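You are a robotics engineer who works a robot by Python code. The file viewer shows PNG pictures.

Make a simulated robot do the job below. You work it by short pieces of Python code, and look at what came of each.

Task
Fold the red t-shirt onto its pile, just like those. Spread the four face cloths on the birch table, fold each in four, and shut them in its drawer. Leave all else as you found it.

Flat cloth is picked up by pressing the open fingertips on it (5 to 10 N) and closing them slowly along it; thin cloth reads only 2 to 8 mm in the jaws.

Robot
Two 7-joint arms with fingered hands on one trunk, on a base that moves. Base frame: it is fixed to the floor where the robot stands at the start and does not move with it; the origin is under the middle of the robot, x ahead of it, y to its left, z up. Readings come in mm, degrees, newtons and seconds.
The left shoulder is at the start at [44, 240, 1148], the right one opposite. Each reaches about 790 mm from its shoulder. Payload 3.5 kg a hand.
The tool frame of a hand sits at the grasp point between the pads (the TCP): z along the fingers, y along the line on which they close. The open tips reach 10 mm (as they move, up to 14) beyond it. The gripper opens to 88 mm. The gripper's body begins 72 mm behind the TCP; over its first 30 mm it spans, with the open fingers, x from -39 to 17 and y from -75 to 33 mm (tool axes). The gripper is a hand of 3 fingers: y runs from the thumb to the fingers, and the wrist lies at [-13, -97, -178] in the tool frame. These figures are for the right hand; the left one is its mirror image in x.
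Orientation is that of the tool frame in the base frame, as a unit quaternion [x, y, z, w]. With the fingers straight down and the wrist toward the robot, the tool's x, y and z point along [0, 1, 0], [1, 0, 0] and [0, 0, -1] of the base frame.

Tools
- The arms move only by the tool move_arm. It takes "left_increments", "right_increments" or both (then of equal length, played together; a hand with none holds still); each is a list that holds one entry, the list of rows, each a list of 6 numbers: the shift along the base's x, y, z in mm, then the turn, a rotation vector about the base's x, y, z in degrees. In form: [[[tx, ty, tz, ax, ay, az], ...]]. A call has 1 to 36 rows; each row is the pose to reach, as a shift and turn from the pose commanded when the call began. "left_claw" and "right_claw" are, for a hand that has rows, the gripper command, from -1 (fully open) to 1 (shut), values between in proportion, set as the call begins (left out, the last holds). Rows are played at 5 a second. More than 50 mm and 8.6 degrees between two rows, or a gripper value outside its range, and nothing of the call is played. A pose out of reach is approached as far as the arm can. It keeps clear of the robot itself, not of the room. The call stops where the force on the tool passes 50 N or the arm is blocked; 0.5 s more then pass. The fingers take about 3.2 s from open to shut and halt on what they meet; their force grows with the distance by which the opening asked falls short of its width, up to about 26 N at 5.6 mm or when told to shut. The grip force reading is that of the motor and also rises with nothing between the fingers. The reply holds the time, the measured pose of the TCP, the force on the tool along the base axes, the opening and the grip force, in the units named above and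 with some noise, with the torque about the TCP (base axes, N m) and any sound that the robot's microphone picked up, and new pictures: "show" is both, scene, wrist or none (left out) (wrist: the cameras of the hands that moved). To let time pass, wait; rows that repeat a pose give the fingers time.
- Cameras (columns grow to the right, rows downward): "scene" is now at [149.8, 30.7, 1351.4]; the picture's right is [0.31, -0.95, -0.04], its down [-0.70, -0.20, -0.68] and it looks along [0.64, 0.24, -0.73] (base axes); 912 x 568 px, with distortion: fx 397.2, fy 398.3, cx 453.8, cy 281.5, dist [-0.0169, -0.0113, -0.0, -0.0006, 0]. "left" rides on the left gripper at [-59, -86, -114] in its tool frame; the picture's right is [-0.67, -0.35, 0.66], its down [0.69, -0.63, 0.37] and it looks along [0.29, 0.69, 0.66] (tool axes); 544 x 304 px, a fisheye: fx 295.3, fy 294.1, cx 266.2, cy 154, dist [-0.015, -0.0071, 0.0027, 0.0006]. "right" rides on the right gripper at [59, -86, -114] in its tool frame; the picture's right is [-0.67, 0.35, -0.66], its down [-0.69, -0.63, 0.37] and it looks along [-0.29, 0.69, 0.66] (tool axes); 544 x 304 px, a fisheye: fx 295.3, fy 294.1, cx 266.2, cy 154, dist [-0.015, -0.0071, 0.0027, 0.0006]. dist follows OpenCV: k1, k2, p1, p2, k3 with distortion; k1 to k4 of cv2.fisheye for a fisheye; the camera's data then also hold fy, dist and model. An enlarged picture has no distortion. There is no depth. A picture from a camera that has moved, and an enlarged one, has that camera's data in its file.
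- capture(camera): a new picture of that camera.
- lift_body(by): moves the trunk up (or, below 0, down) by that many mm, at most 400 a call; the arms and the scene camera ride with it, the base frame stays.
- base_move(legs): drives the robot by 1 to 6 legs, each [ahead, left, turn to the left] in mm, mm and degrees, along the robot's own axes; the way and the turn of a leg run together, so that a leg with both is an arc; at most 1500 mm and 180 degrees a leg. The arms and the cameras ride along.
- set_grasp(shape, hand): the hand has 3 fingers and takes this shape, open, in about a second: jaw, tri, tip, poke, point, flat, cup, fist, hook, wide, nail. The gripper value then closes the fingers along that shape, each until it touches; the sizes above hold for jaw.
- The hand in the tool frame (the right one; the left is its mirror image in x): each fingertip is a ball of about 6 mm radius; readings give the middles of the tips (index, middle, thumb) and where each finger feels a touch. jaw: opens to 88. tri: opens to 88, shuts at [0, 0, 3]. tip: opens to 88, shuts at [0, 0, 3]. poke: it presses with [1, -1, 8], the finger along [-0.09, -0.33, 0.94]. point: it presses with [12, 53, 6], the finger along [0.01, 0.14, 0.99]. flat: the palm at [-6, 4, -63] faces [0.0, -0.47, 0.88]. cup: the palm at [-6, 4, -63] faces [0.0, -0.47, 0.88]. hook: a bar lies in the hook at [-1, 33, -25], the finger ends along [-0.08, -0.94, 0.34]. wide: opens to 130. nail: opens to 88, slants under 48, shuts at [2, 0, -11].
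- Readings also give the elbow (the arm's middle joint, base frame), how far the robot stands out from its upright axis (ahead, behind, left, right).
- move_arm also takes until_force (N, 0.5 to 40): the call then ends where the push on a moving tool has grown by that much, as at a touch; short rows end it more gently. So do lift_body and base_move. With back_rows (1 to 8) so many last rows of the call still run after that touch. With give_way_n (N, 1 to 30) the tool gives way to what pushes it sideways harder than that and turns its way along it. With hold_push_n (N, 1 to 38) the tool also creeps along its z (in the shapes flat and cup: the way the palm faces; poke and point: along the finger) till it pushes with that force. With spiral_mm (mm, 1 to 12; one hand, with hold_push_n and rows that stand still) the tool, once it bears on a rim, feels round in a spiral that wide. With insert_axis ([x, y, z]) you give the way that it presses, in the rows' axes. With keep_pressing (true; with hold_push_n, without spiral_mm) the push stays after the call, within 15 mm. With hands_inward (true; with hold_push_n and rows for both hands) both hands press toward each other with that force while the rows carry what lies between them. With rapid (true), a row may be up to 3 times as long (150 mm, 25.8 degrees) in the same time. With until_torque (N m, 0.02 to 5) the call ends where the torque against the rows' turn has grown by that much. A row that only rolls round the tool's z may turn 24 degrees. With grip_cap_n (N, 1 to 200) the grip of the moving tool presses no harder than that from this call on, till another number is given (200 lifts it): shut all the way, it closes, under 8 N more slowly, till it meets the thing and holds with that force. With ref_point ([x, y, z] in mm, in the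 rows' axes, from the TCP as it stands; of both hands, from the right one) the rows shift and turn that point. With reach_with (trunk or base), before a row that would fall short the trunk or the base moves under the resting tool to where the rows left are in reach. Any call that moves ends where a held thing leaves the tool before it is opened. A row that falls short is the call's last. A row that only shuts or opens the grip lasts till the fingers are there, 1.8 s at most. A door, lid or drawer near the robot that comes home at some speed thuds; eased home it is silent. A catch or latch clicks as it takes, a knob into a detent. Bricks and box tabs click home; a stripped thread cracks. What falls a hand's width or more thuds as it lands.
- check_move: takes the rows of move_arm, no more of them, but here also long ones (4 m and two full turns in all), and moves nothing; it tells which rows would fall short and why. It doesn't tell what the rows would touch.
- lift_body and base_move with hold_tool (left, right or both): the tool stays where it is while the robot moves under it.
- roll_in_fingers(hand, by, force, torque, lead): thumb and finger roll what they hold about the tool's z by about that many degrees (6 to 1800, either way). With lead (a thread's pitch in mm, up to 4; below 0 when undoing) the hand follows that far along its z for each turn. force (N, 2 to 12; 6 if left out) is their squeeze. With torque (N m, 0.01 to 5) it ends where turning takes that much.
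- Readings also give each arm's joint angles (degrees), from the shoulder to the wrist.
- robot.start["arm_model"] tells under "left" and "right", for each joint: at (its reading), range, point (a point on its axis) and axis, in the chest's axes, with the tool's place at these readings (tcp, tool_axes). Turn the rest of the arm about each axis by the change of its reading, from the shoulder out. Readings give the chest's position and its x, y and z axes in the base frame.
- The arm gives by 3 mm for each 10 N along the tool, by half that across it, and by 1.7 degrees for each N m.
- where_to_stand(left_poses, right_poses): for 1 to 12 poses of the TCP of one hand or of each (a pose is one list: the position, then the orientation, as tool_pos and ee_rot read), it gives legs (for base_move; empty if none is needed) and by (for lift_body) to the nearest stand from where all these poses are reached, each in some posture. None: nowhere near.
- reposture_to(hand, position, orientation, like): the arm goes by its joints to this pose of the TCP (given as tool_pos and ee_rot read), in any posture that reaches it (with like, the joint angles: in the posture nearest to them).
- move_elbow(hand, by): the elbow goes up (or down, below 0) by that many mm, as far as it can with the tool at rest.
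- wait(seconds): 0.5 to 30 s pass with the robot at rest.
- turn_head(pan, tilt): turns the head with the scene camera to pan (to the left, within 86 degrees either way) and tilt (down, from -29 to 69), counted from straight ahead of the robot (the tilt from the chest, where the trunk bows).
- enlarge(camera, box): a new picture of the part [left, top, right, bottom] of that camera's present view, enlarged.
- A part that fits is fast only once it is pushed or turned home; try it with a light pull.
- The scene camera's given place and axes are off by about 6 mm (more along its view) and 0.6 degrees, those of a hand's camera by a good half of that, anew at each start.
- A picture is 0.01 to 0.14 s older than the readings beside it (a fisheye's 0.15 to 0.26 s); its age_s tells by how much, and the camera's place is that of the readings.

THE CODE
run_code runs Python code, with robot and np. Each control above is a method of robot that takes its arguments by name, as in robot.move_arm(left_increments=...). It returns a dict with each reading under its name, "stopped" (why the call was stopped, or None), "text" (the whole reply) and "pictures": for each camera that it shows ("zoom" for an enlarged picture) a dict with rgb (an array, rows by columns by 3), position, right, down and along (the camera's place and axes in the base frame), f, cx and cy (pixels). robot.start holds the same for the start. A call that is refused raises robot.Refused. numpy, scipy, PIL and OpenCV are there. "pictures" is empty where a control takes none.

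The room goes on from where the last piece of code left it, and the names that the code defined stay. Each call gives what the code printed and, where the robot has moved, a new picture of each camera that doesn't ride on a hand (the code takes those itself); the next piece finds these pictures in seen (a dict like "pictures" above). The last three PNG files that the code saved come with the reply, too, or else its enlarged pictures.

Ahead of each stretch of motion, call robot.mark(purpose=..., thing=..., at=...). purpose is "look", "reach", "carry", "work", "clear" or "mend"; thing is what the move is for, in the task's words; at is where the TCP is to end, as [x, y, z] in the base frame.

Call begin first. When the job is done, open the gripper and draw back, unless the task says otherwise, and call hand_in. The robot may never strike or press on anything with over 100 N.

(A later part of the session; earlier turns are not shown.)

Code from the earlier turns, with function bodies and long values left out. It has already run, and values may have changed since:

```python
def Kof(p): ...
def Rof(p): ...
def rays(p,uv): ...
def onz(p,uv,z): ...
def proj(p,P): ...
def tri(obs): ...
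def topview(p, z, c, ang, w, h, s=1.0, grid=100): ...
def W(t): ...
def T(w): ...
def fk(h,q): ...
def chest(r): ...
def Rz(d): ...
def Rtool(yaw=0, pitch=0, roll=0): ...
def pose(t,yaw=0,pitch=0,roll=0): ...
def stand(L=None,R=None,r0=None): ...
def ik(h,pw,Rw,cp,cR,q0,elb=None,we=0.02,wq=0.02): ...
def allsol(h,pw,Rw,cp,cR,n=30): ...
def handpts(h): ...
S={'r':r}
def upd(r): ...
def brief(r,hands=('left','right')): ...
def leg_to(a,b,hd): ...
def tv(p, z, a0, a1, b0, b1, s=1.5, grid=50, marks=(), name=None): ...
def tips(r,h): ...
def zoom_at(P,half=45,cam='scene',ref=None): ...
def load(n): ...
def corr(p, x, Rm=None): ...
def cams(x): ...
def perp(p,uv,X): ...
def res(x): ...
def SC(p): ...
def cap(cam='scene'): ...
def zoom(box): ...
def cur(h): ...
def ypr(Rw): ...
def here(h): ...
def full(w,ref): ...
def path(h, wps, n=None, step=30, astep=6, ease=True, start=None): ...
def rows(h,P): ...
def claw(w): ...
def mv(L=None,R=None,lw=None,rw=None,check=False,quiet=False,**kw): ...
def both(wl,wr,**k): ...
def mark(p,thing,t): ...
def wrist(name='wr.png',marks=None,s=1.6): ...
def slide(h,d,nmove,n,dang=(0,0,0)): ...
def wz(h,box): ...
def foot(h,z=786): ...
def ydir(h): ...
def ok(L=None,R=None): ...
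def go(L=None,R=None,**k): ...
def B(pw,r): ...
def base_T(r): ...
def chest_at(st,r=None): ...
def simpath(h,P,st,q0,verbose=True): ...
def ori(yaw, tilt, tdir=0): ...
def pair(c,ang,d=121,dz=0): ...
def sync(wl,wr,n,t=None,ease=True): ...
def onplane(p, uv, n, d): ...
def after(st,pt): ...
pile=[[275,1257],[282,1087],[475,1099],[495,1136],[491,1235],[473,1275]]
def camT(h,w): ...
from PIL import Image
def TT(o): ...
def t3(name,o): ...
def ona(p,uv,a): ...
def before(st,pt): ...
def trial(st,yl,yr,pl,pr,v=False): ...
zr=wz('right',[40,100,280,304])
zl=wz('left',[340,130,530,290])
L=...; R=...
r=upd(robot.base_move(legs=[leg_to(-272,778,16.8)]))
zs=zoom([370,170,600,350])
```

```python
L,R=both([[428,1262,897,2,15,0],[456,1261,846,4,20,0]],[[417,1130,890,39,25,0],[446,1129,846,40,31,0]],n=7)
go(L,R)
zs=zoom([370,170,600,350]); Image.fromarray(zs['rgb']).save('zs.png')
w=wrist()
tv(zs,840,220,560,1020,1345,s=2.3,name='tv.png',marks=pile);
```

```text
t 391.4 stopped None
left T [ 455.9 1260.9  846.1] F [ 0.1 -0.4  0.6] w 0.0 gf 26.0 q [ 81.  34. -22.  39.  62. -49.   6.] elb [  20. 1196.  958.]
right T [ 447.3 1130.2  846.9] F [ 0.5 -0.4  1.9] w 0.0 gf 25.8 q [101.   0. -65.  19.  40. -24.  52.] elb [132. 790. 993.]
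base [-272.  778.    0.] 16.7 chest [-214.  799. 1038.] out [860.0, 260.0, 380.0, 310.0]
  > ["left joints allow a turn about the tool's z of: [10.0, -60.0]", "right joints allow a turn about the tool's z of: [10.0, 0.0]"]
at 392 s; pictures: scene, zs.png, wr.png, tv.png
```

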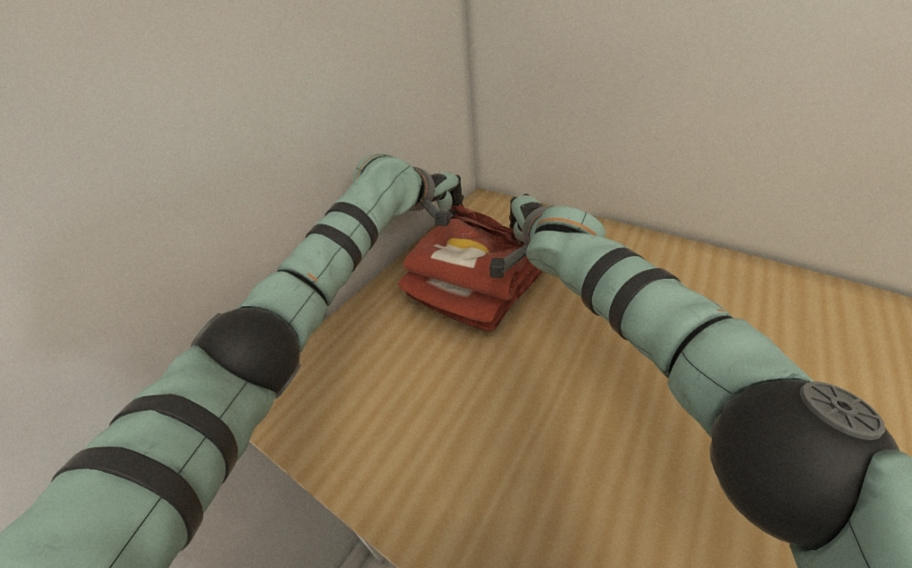

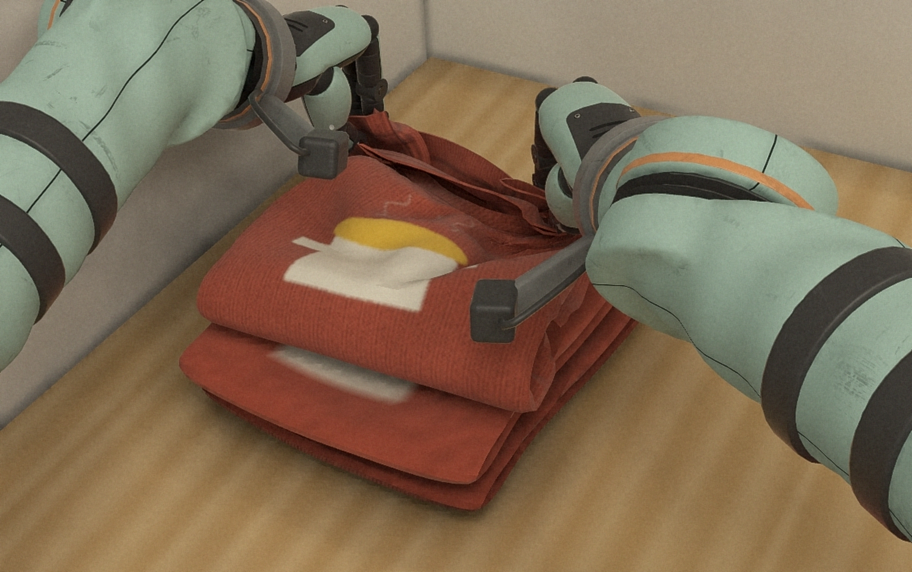

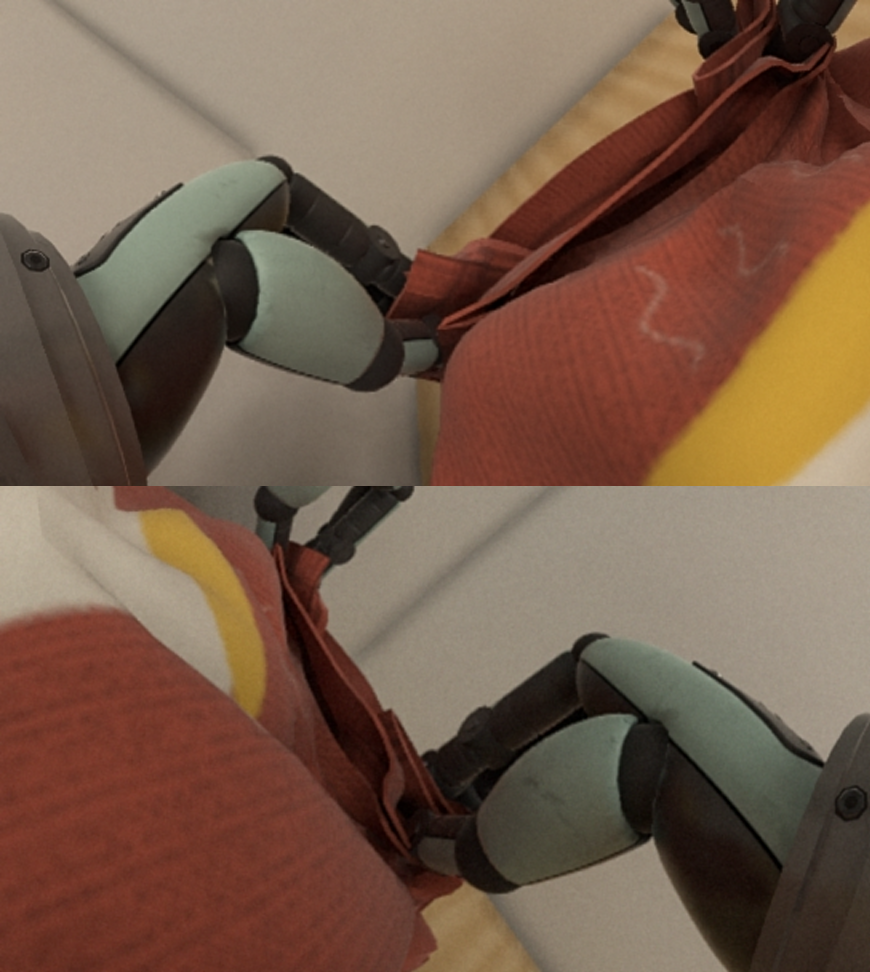

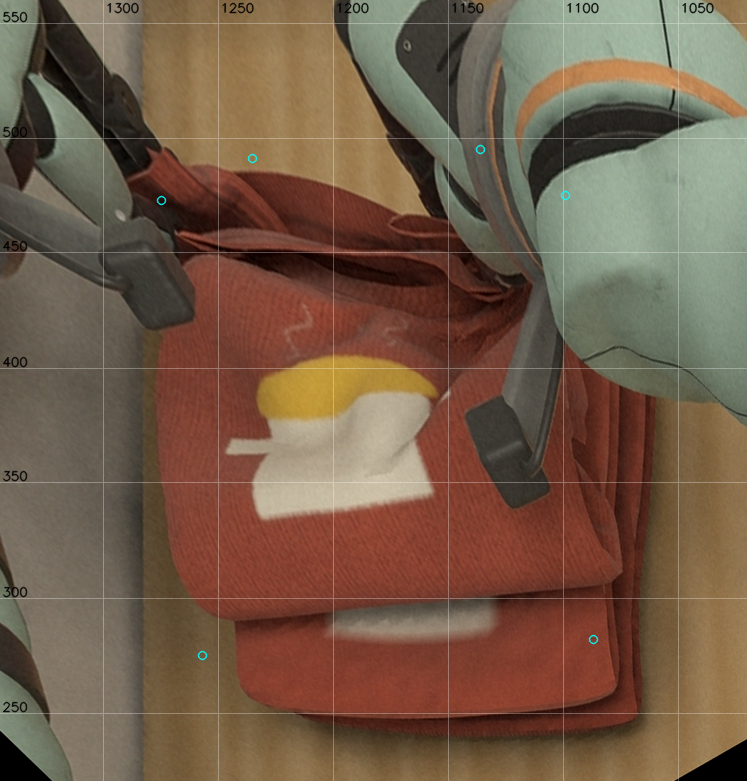

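```python
mark('clear','red t-shirt',[440,1230,910])
L,R=both([[460,1261,847,4,21,0]],[[449,1129,849,40,32,0]],n=3)
go(L,R,lw=18,rw=18)
L,R=both([[478,1261,856,4,25,0],[486,1258,885,4,28,0],[455,1240,925,4,22,0]],[[457,1131,860,40,36,0],[455,1125,895,42,38,0],[400,1040,935,45,28,0]],n=9)
go(L,R)
zs=zoom([370,170,600,350]); Image.fromarray(zs['rgb']).save('zs.png')
w=wrist()
tv(zs,840,220,560,1020,1345,s=2.3,name='tv.png',marks=pile);
```

```text
t 393.4 stopped None
left T [ 459.9 1260.4  846.3] F [-0.3  1.4  0.7] w 13.5 gf 7.7 q [ 81.  33. -21.  38.  63. -48.   4.] elb [  22. 1194.  960.]
right T [ 449.9 1129.1  848. ] F [-0.7 -0.4 -1.8] w 13.7 gf 3.5 q [100.   2. -65.  22.  36. -25.  57.] elb [138. 783. 990.]
base [-272.  778.    0.] 16.7 chest [-213.  800. 1037.] out [880.0, 260.0, 380.0, 310.0]
  > ["left joints allow a turn about the tool's z of: [0.0, -60.0]", "right joints allow a turn about the tool's z of: [10.0, 0.0]"]
t 394.8 stopped stopped in row 4 (right hand): the held thing left the tool; the commanded pose is now the measured one
left T [ 484.9 1260.5  872.2] F [-0.4  0.3  0.6] w 12.6 gf 0.8 q [ 86.  31. -20.  30.  64. -39.  -5.] elb [  36. 1180.  978.]
right T [ 452.7 1121.6  897.2] F [ 0.6  1.2 -2.7] w 19.1 gf 0.0 q [ 98.  12. -63.  41.  27. -30.  66.] elb [169. 740. 994.]
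base [-272.  778.    0.] 16.7 chest [-213.  800. 1037.] out [900.0, 260.0, 360.0, 300.0]
  > ["left joints allow a turn about the tool's z of: [0.0, 0.0]", "right joints allow a turn about the tool's z of: [40.0, -10.0]", 'stopped in row 4 (right hand): the held thing left the tool; the commanded pose is now the measured one']
STOPPED stopped in row 4 (right hand): the held thing left the tool; the commanded pose is now the measured one
at 395 s; pictures: scene, zs.png, wr.png, tv.png
```

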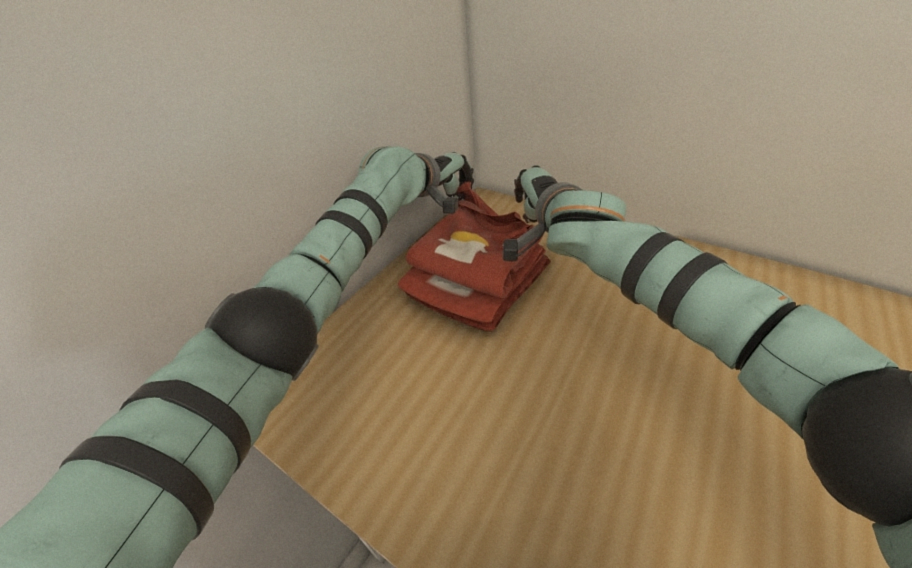

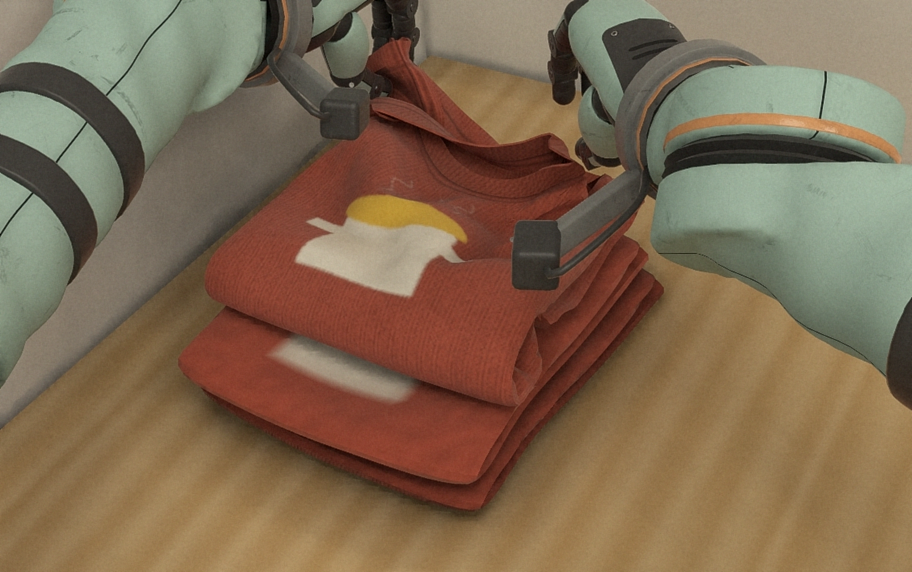

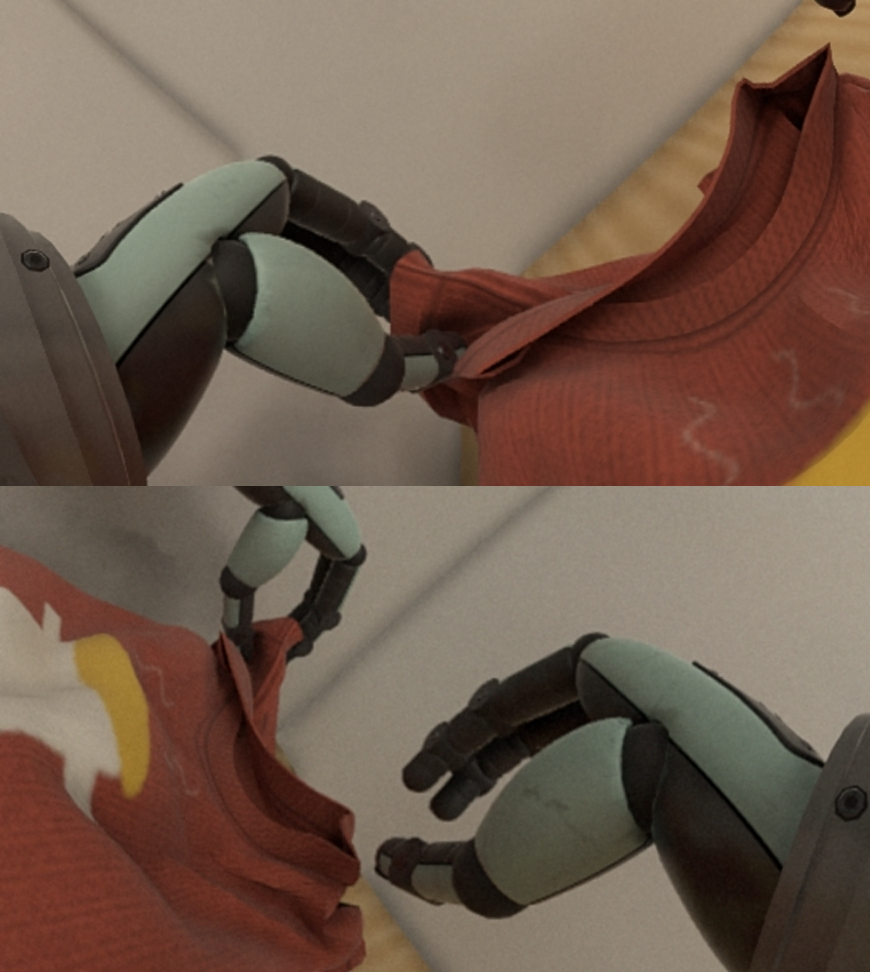

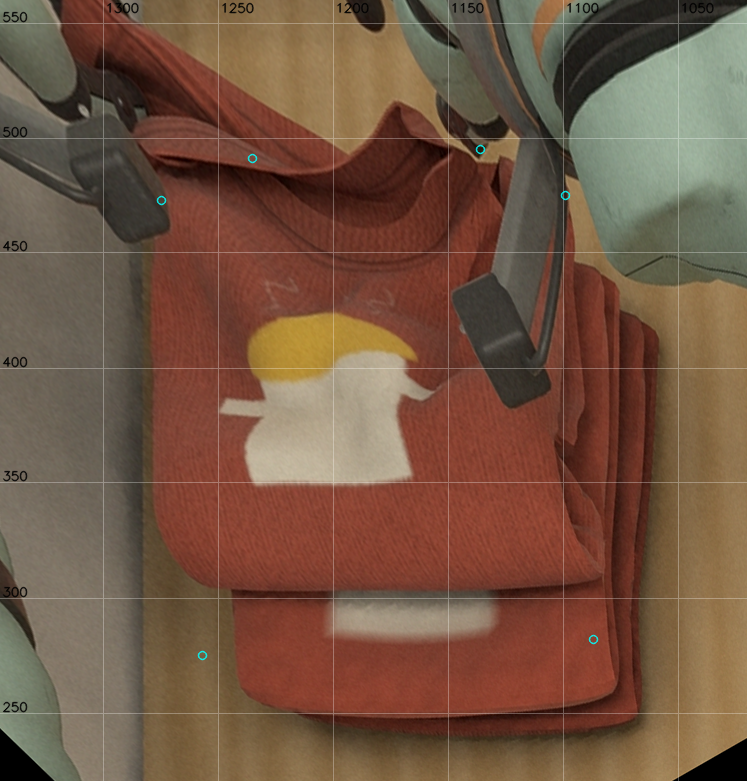

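```python
L,R=both([[472,1260,853,4,25,0]],[[430,1085,920,43,32,0]],n=3)
go(L,R)
L,R=both([[478,1260,855,4,26,0]],[[385,1020,935,45,24,0]],n=5)
go(L,R,lw=36,rw=34)
go(L=path('left',[[480,1260,885,4,27,0],[440,1235,935,6,20,0]],n=5))
zs=zoom([380,170,590,350]); Image.fromarray(zs['rgb']).save('zs.png')
w=wrist()
tv(zs,840,220,560,1020,1345,s=2.3,name='tv.png',marks=pile);
```

```text
t 396.4 stopped None
left T [ 471.4 1259.1  853.3] F [0.4 0.8 1.7] w 13.3 gf 0.0 q [ 81.  32. -21.  37.  61. -42.   2.] elb [  24. 1190.  959.]
right T [ 429.6 1083.8  920.6] F [-0.2  1.7 -1.6] w 19.3 gf 0.0 q [ 97.  23. -62.  62.  41. -46.  64.] elb [ 194.  687. 1004.]
base [-272.  778.    0.] 16.7 chest [-213.  800. 1037.] out [880.0, 260.0, 380.0, 310.0]
  > ["left joints allow a turn about the tool's z of: [0.0, 0.0]", "right joints allow a turn about the tool's z of: [60.0, -20.0]"]
t 398.6 stopped None
left T [ 478.1 1260.3  855.2] F [-0.7 -0.   0.2] w 23.6 gf 1.5 q [ 84.  31. -20.  32.  64. -40.  -5.] elb [  31. 1183.  968.]
right T [ 384.4 1019.7  934.8] F [ 2.5  1.2 -2.1] w 34.9 gf 0.0 q [ 96.  37. -62.  84.  58. -61.  66.] elb [ 210.  618. 1022.]
base [-272.  778.    0.] 16.7 chest [-213.  799. 1038.] out [890.0, 260.0, 370.0, 360.0]
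  > ["left joints allow a turn about the tool's z of: [0.0, 0.0]", "right joints allow a turn about the tool's z of: [100.0, -80.0]"]
t 400.8 stopped None
left T [ 439.3 1234.4  935.2] F [-0.5  0.6 -0.5] w 34.0 gf 0.1 q [ 82.  38. -20.  58.  59. -68.  27.] elb [  13. 1213.  972.]
base [-272.  778.    0.] 16.7 chest [-213.  799. 1038.] out [860.0, 260.0, 410.0, 360.0]
  > ["left joints allow a turn about the tool's z of: [30.0, -70.0]"]
at 401 s; pictures: scene, zs.png, wr.png, tv.png
```

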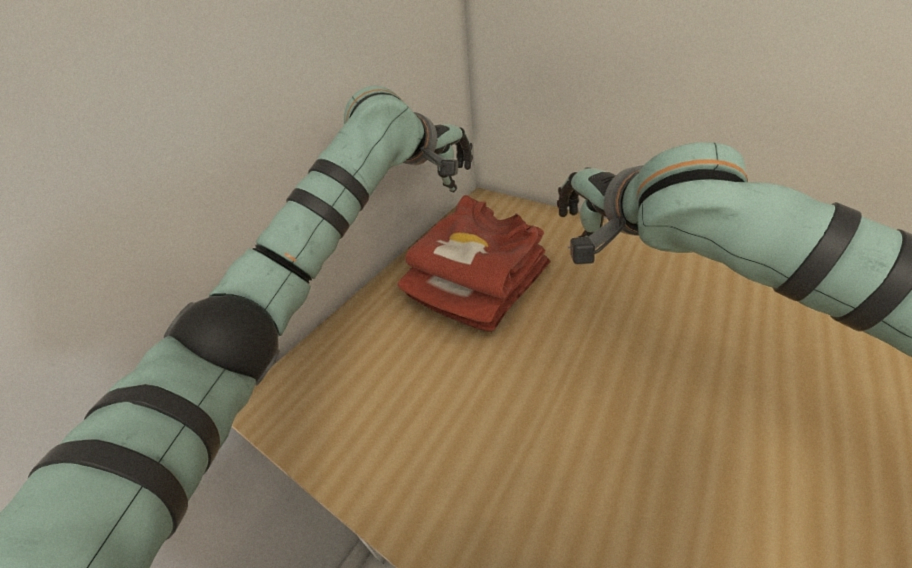

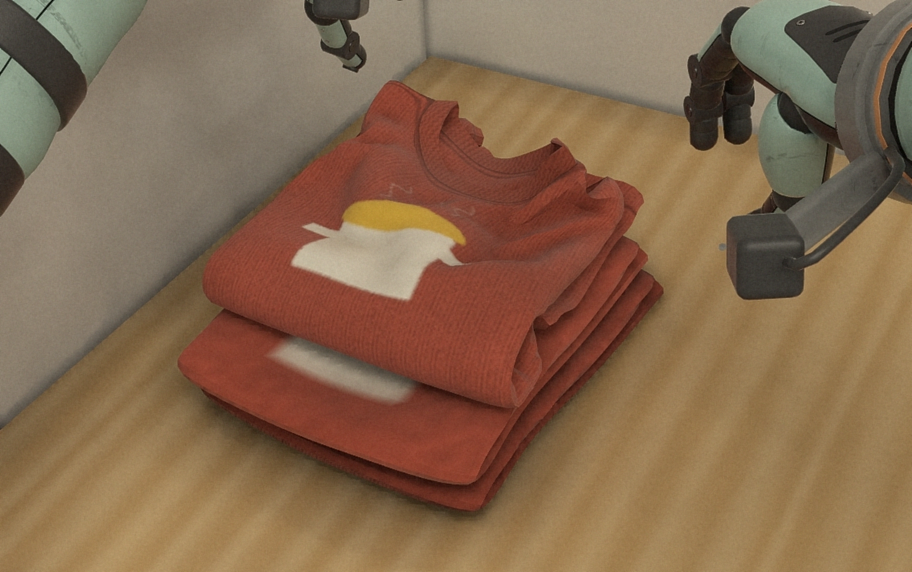

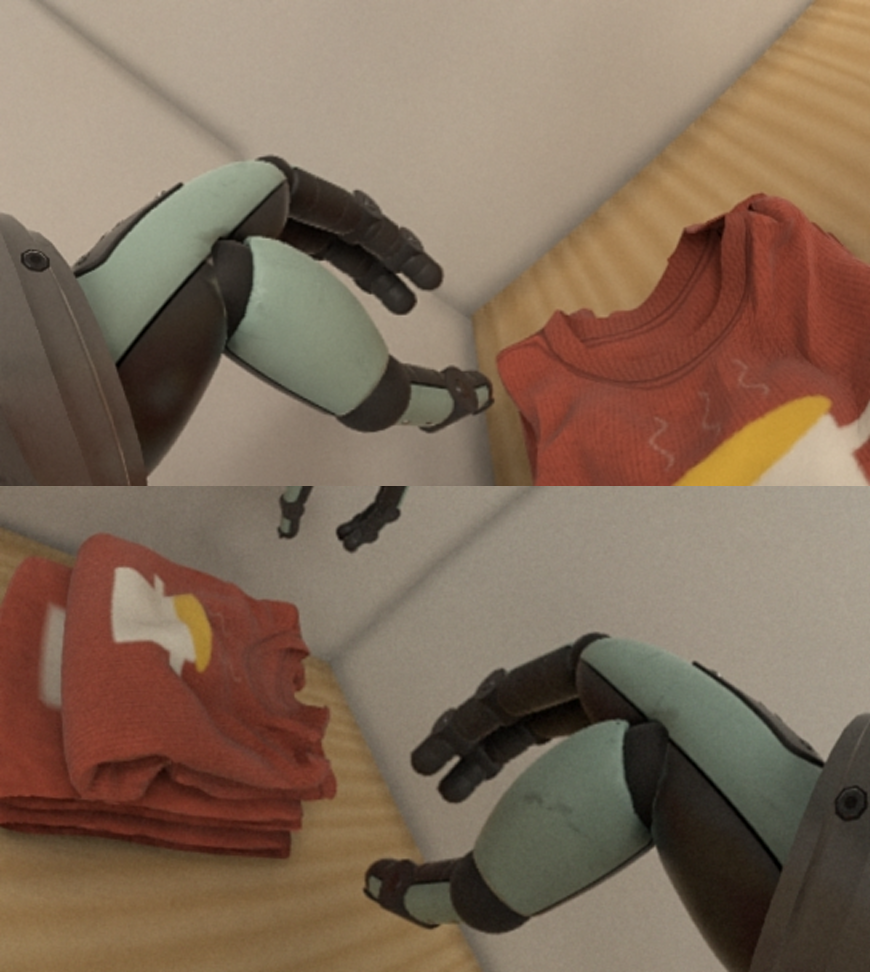

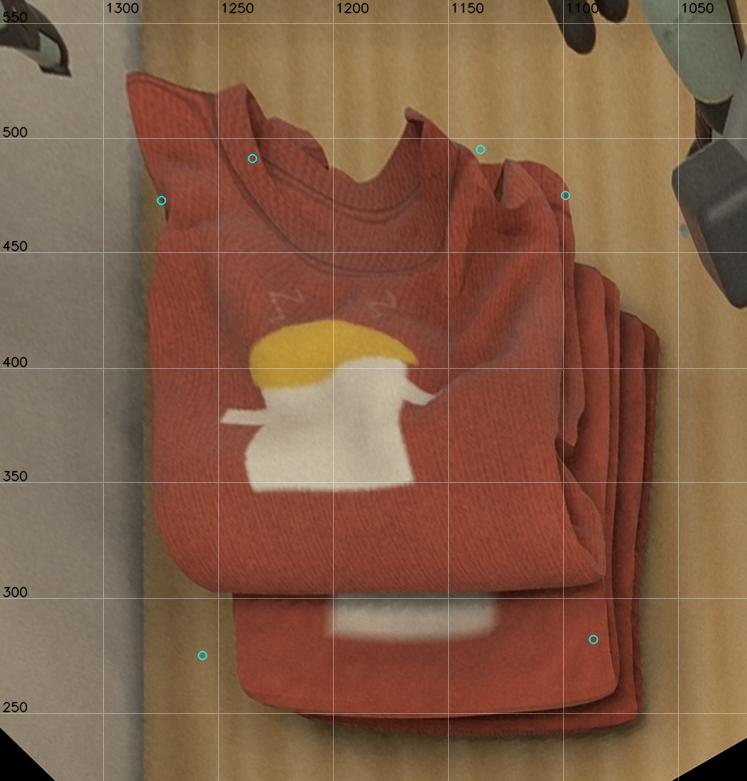

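```python
zs=zoom([395,185,560,310]); Image.fromarray(zs['rgb']).save('zs.png')
zr=wz('right',[0,10,230,240]); Image.fromarray(zr['rgb']).save('zr.png')
zl=wz('left',[290,100,544,304]); Image.fromarray(zl['rgb']).save('zl.png')
```

```text
at 401 s; pictures: zs.png, zr.png, zl.png
```

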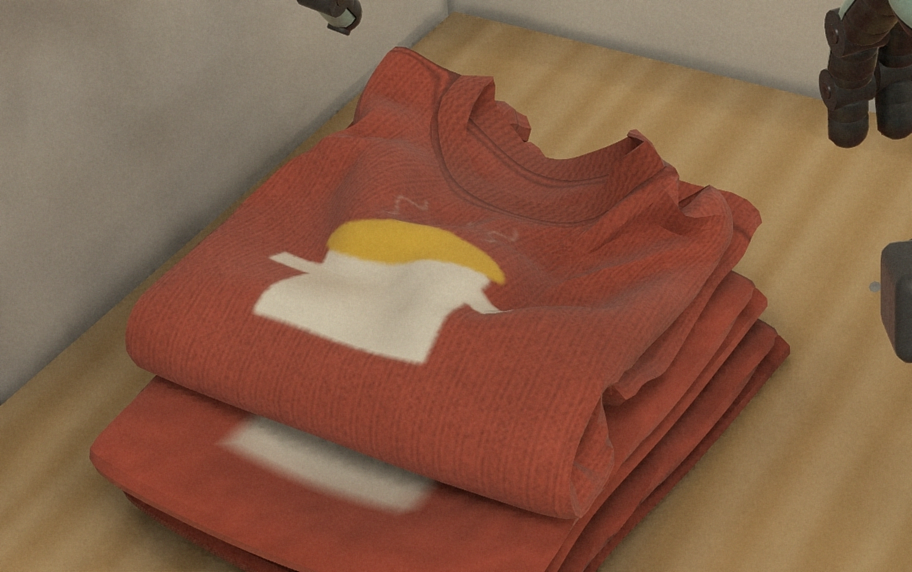

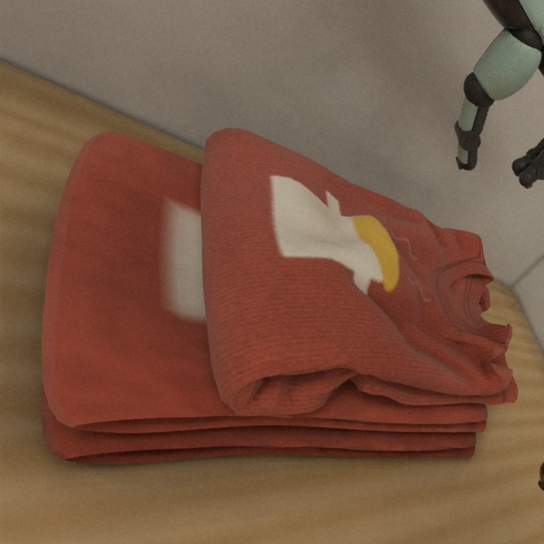

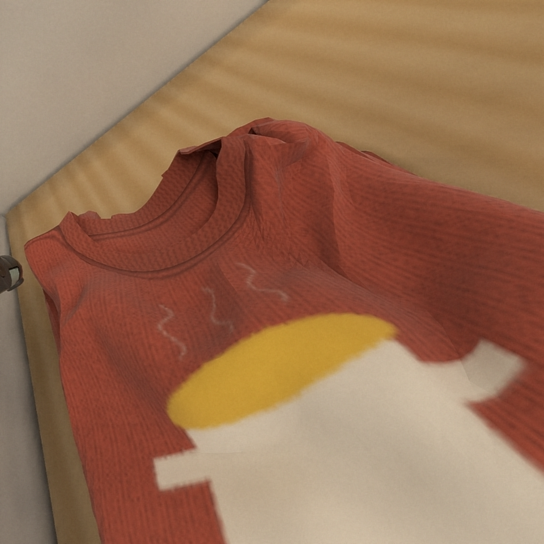

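```python
t3('pot BL',[(zs,(253,313)),(zr,(271,176))])
t3('pot BR',[(zs,(425,363)),(zr,(281,256))])
t3('handle L',[(zs,(270,258)),(zr,(328,192)),(zl,(155,460))])
t3('lid R',[(zs,(502,282)),(zr,(389,291)),(zl,(396,333))])
t3('L shoulder',[(zs,(396,47)),(zr,(480,236)),(zl,(25,243))])
t3('L tip',[(zs,(492,77)),(zr,(494,279)),(zl,(70,212))])
t3('R tip',[(zs,(634,130)),(zr,(511,326)),(zl,(180,150))])
t3('R hem corner',[(zs,(760,220)),(zr,(517,400))])
t3('R shoulder',[(zs,(710,186)),(zr,(513,372))])
t3('fold R bottom',[(zs,(580,516)),(zr,(240,413))])
t3('fold L',[(zs,(130,335)),(zr,(212,135))])
t3('V',[(zs,(520,218)),(zl,(160,276))])
```

```text
pot BL [ 330. 1220.  857.] [0.3 0.3]
pot BR [ 327. 1147.  864.] [0.3 0.3]
handle L [ 366. 1236.  852.] [2.6 3.2 5.6]
lid R [ 377. 1147.  863.] [0.9 1.5 0.7]
L shoulder [ 490. 1261.  867.] [2.4 1.2 1.4]
L tip [ 509. 1228.  851.] [1.6 1.5 0.8]
R tip [ 480. 1150.  864.] [1.3 1.1 0.2]
R hem corner [ 500. 1106.  827.] [2.6 2.6]
R shoulder [ 496. 1126.  838.] [1.6 1.6]
fold R bottom [ 324. 1089.  824.] [0.8 0.8]
fold L [ 312. 1264.  841.] [1.6 1.6]
V [ 463. 1200.  815.] [7.6 7.6]
at 401 s; pictures: none, as the robot has not moved
```

```python
st=base_T(S['r']); print(st)
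for yw,pt in [(12,42),(20,40),(25,35)]:
    print(yw,pt)
    simpath('right',[[285,1168,870,yw,pt,0],[323,1177,836,yw,pt,0],[293,1175,836,yw,pt,0]],st,S['r']['right_joint angles'])
    print(camT('right',[293,1175,836,yw,pt,0]).round())
simpath('left',[[380,1235,880,0,10,0],[480,1245,845,0,25,0],[385,1150,880,-5,10,0],[485,1135,845,-5,22,0]],st,S['r']['left_joint angles']);
print(camT('left',[385,1150,860,-5,10,0]).round())
```

```text
[-271.65277355  777.8809553    16.7       ]
12 42
right [ 285 1168  870   12   42    0] err 0.1 0.0 q [100. -13. -73.  43.  25. -95. 123.] elb [ 83. 831. 974.] wrist [ 101. 1116.  937.]
right [ 323 1177  836   12   42    0] err 5.7 0.6 q [104. -21. -86.  18.  28. -73. 121.] elb [ 43. 855. 974.] wrist [ 138. 1118.  905.]
right [ 293 1175  836   12   42    0] err 0.1 0.0 q [103. -19. -84.  28.  29. -84. 125.] elb [ 53. 850. 973.] wrist [ 109. 1123.  903.]
[ 144. 1204.  863.]
20 40
right [ 285 1168  870   20   40    0] err 0.0 0.0 q [ 97.  -6. -71.  55.  22. -90. 116.] elb [113. 805. 966.] wrist [ 112. 1092.  944.]
right [ 323 1177  836   20   40    0] err 0.1 0.0 q [ 99. -11. -76.  35.  18. -73. 115.] elb [ 88. 826. 967.] wrist [ 150. 1101.  910.]
right [ 293 1175  836   20   40    0] err 0.0 0.0 q [ 96. -10. -74.  45.  19. -82. 117.] elb [ 96. 816. 957.] wrist [ 120. 1099.  910.]
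[ 142. 1183.  868.]
25 35
right [ 285 1168  870   25   35    0] err 0.0 0.0 q [ 97.  -2. -69.  59.  27. -85. 109.] elb [127. 793. 971.] wrist [ 126. 1080.  960.]
right [ 323 1177  836   25   35    0] err 0.1 0.0 q [ 99.  -7. -73.  41.  22. -69. 107.] elb [108. 810. 970.] wrist [ 164. 1089.  926.]
right [ 293 1175  836   25   35    0] err 0.0 0.0 q [ 96.  -5. -72.  51.  23. -78. 110.] elb [113. 802. 961.] wrist [ 134. 1087.  926.]
[ 145. 1171.  880.]
left [ 380 1235  880    0   10    0] err 0.0 0.0 q [ 73.  43. -19.  67.  72. -78.  25.] elb [ -17. 1239.  942.] wrist [ 254. 1248. 1038.]
left [ 480 1245  845    0   25    0] err 0.4 0.0 q [ 86.  29. -19.  25.  71. -39. -16.] elb [  43. 1170.  975.] wrist [ 317. 1257.  965.]
left [ 385 1150  880   -5   10    0] err 0.1 0.0 q [ 75.  40. -27.  74.  71. -79.  34.] elb [  -5. 1226.  941.] wrist [ 260. 1174. 1038.]
left [ 485 1135  845   -5   22    0] err 0.1 0.0 q [ 84.  27. -31.  41.  62. -45.   9.] elb [  43. 1157.  955.] wrist [ 330. 1161.  974.]
[ 276. 1100.  957.]
at 401 s; pictures: none, as the robot has not moved
```

```python
mark('reach','red t-shirt fold',[326,1178,835])
L,R=both([[425,1248,935,2,16,0],[410,1250,925,0,12,0]],[[290,1090,915,32,32,0],[280,1158,880,23,37,0],[300,1168,855,22,38,0],[320,1176,848,22,38,0]],n=11)
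go(L,R,lw=14,rw=52)
w=wrist('wr0.png')
go(R=slide('right',[6,2,-13],6,8),rw=16,grip_cap_n=6)
zs=zoom([380,180,570,340]); Image.fromarray(zs['rgb']).save('zs.png')
w=wrist()
```

```text
t 403.5 stopped None
left T [ 409.7 1250.6  924.3] F [-0.4 -0.2 -0.1] w 13.7 gf 0.0 q [ 82.  40. -18.  54.  72. -78.  18.] elb [   8. 1223.  981.]
right T [ 319.7 1176.5  848.4] F [-1.1  0.6  2.9] w 50.2 gf 0.1 q [104.  -5. -83.  44.  31. -75. 117.] elb [108. 813. 992.]
base [-272.  778.    0.] 16.7 chest [-214.  800. 1038.] out [830.0, 260.0, 420.0, 320.0]
  > ["left joints allow a turn about the tool's z of: [30.0, -80.0]", "right joints allow a turn about the tool's z of: [0.0, -60.0]"]
t 405.9 stopped None
right T [ 326.2 1179.6  835.1] F [-1.1 -0.6  0.8] w 13.7 gf 1.4 q [101.  -8. -80.  38.  25. -71. 115.] elb [ 98. 819. 978.]
base [-272.  778.    0.] 16.7 chest [-214.  800. 1037.] out [830.0, 260.0, 420.0, 320.0]
  > ["right joints allow a turn about the tool's z of: [0.0, -60.0]"]
at 406 s; pictures: scene, wr0.png, zs.png, wr.png
```

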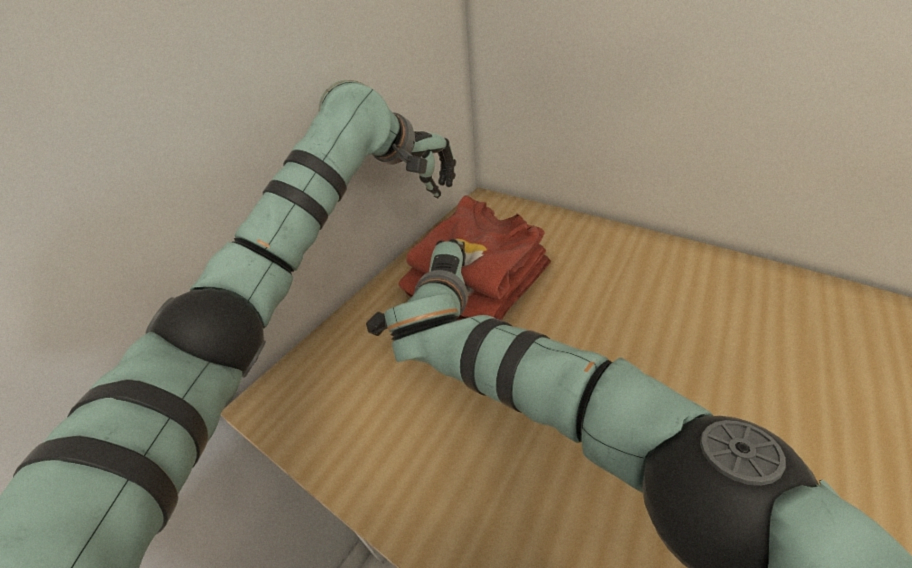

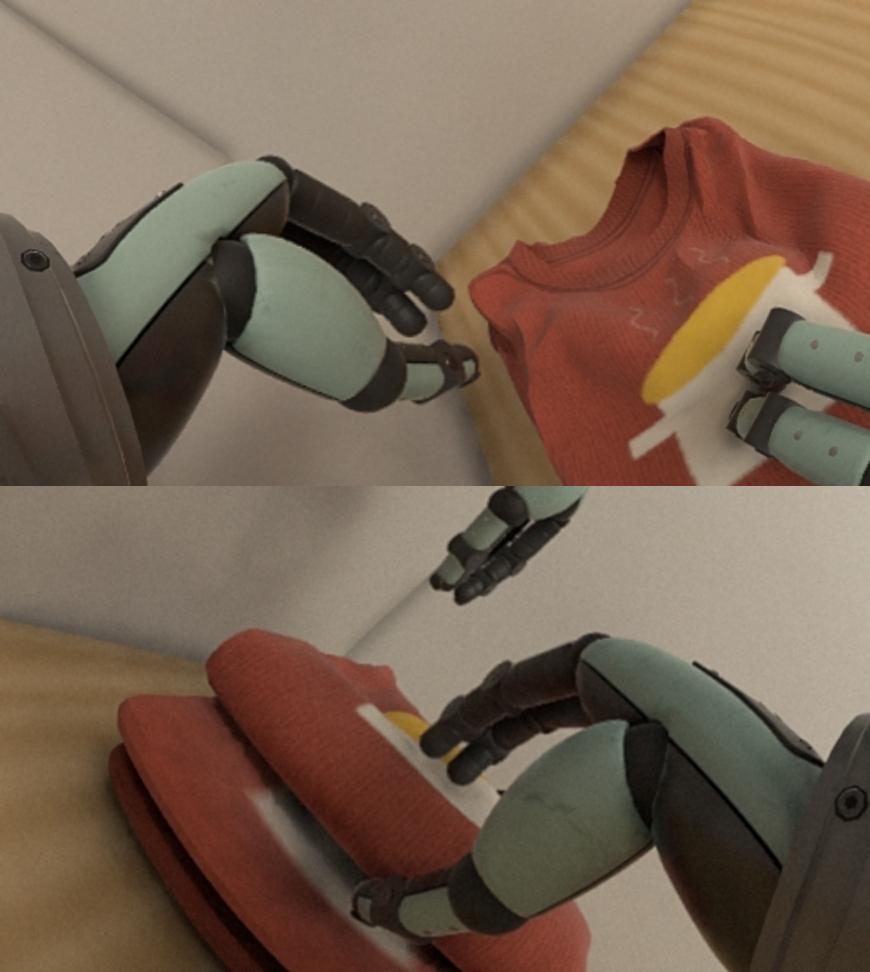

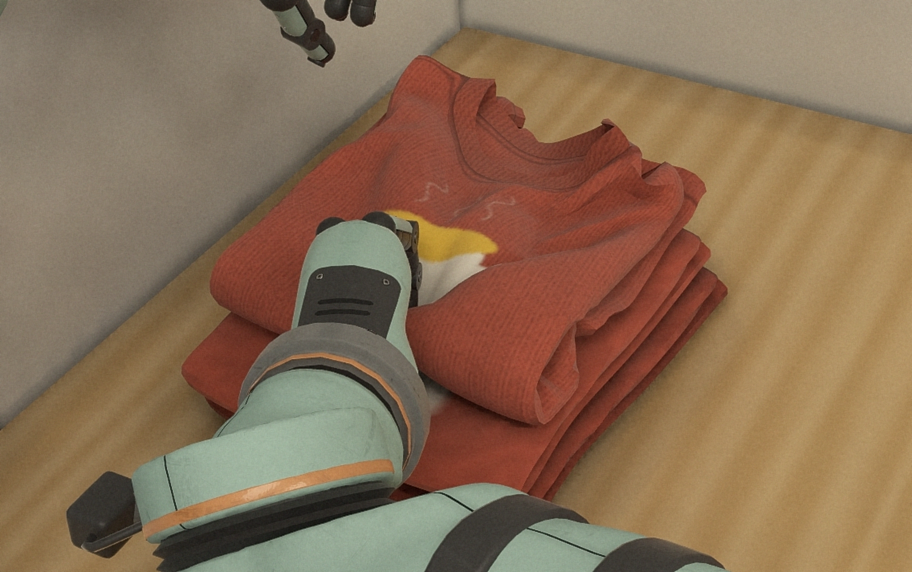

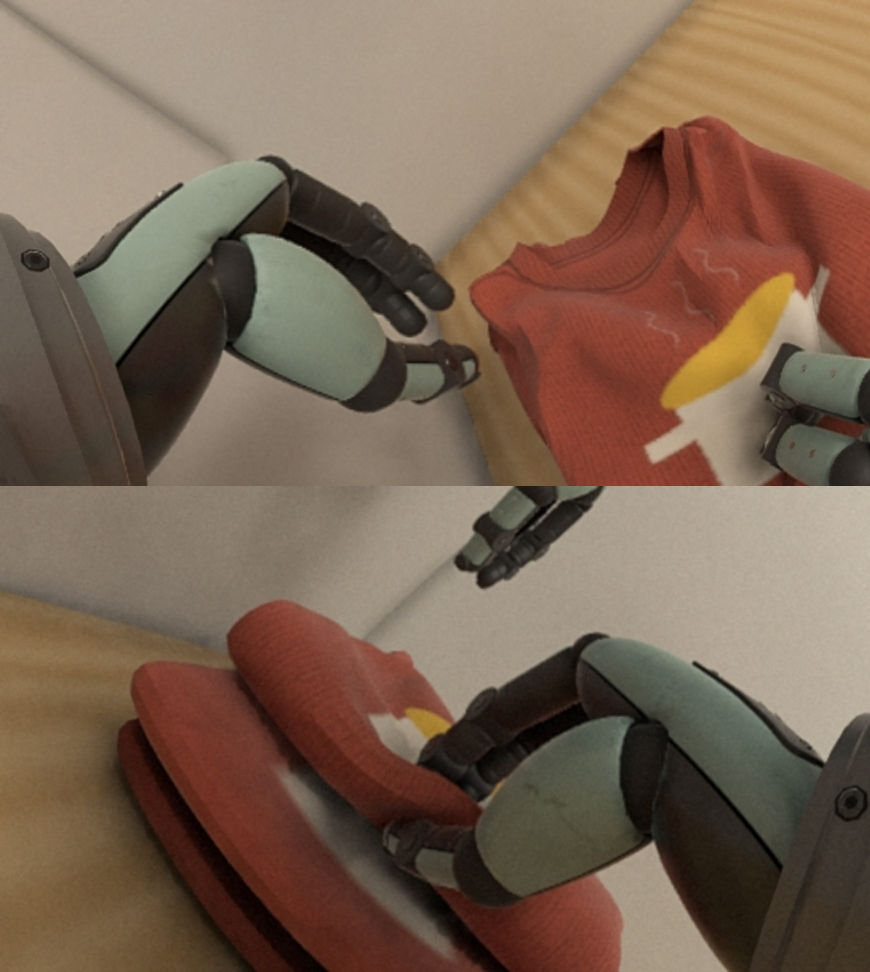

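```python
mark('carry','red t-shirt',[294,1178,837])
go(R=slide('right',[0,0,1],1,2),rw=0,grip_cap_n=6)
go(R=slide('right',[-32,-1,1],5,5))
zs=zoom([380,180,570,340]); Image.fromarray(zs['rgb']).save('zs.png')
w=wrist()
```

```text
t 407.6 stopped None
right T [ 326.5 1177.9  836.4] F [-0.7  0.4 -1. ] w 8.6 gf 6.3 q [101.  -7. -80.  40.  25. -72. 115.] elb [101. 816. 978.]
base [-272.  778.    0.] 16.7 chest [-213.  800. 1037.] out [830.0, 260.0, 420.0, 320.0]
  > ["right joints allow a turn about the tool's z of: [0.0, -60.0]"]
t 408.9 stopped None
right T [ 294.1 1176.8  836.9] F [ 0.9  1.3 -1.9] w 8.5 gf 5.7 q [102.  -6. -83.  49.  31. -81. 121.] elb [108. 812. 984.]
base [-272.  778.    0.] 16.7 chest [-213.  800. 1037.] out [830.0, 260.0, 420.0, 320.0]
  > ["right joints allow a turn about the tool's z of: [0.0, -70.0]"]
at 409 s; pictures: scene, zs.png, wr.png
```

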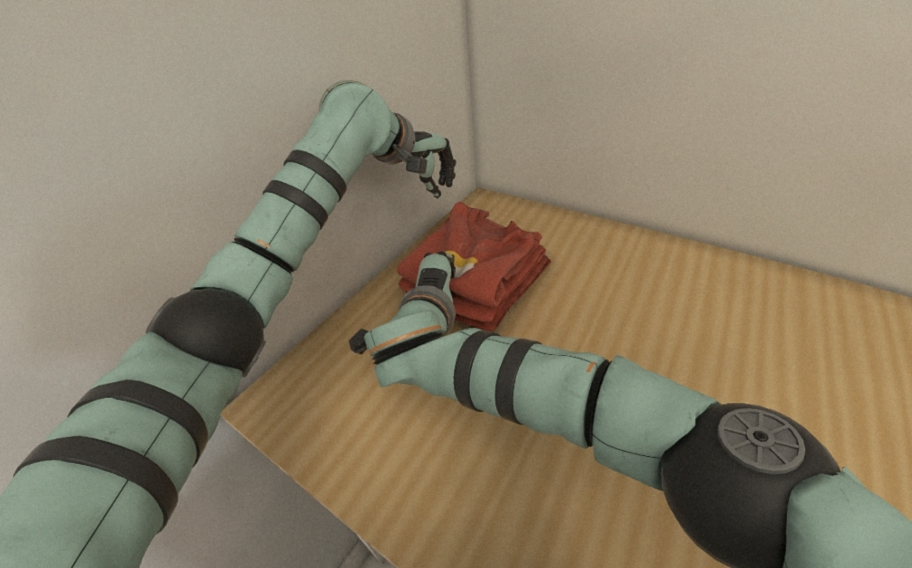

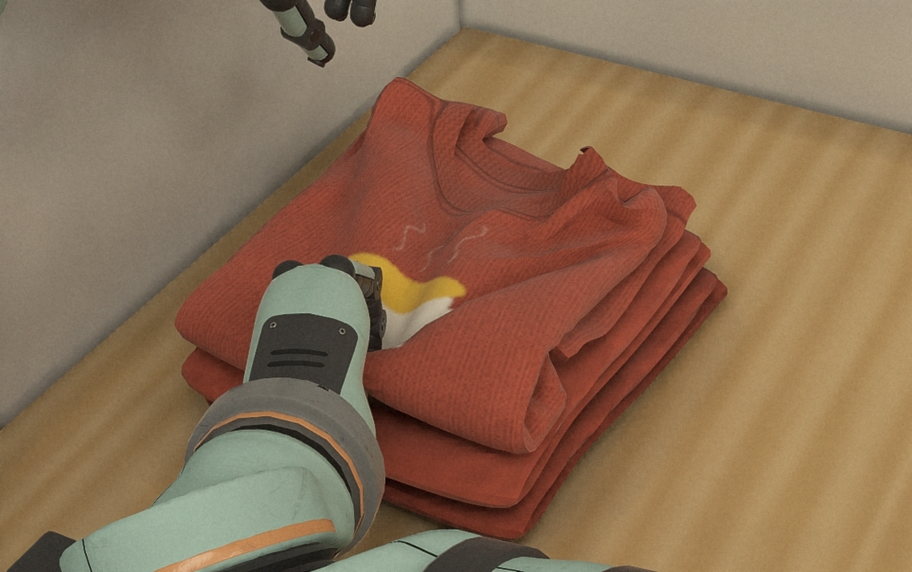

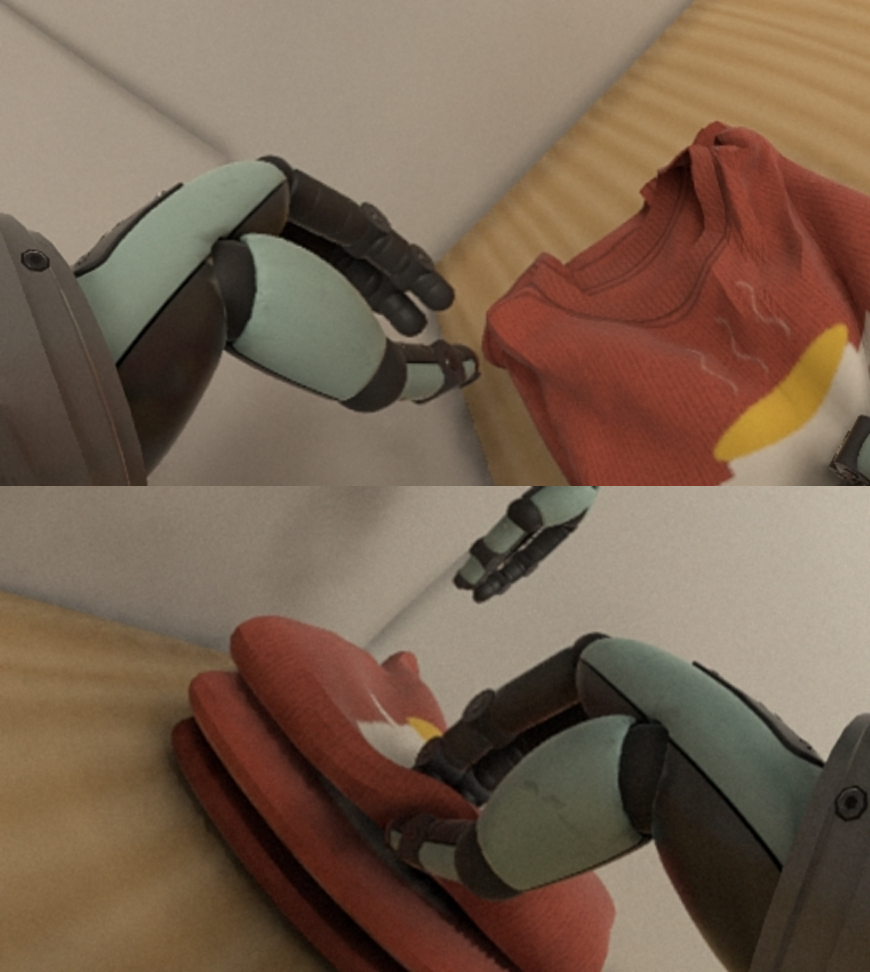

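```python
mark('work','red t-shirt shoulders',[490,1255,846])
P=path('left',[[402,1234,875,0,14,0],[414,1236,851,0,17,0],[455,1246,848,2,24,0],[490,1255,846,4,31,0],[492,1252,885,4,31,0]],step=20)
simpath('left',P[[-3]],base_T(S['r']),S['r']['left_joint angles'])
go(L=P)
P=path('left',[[440,1200,915,-2,20,0],[405,1160,900,-8,12,0]],n=5)
go(L=P)
zs=zoom([380,180,570,340]); Image.fromarray(zs['rgb']).save('zs.png')
w=wrist()
```

```text
left [ 491. 1255.  854.    4.   31.    0.] err 0.3 0.0 q [ 85.  29. -20.  25.  68. -30. -15.] elb [  42. 1170.  970.] wrist [ 316. 1255.  956.]
t 412.7 stopped None
left T [ 492.  1252.2  885.4] F [0.9 0.7 0.9] w 13.3 gf 0.0 q [ 85.  30. -18.  32.  61. -36.  -4.] elb [  35. 1178.  973.]
base [-272.  778.    0.] 16.7 chest [-213.  800. 1037.] out [900.0, 260.0, 360.0, 320.0]
  > ["left joints allow a turn about the tool's z of: [0.0, 0.0]"]
t 414.8 stopped None
left T [ 405.6 1159.9  899.6] F [-0.9 -0.6 -1.4] w 13.3 gf 0.0 q [ 78.  37. -22.  67.  72. -79.  24.] elb [   7. 1211.  949.]
base [-272.  778.    0.] 16.7 chest [-213.  800. 1037.] out [800.0, 260.0, 410.0, 320.0]
  > ["left joints allow a turn about the tool's z of: [40.0, -40.0]"]
at 415 s; pictures: scene, zs.png, wr.png
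```

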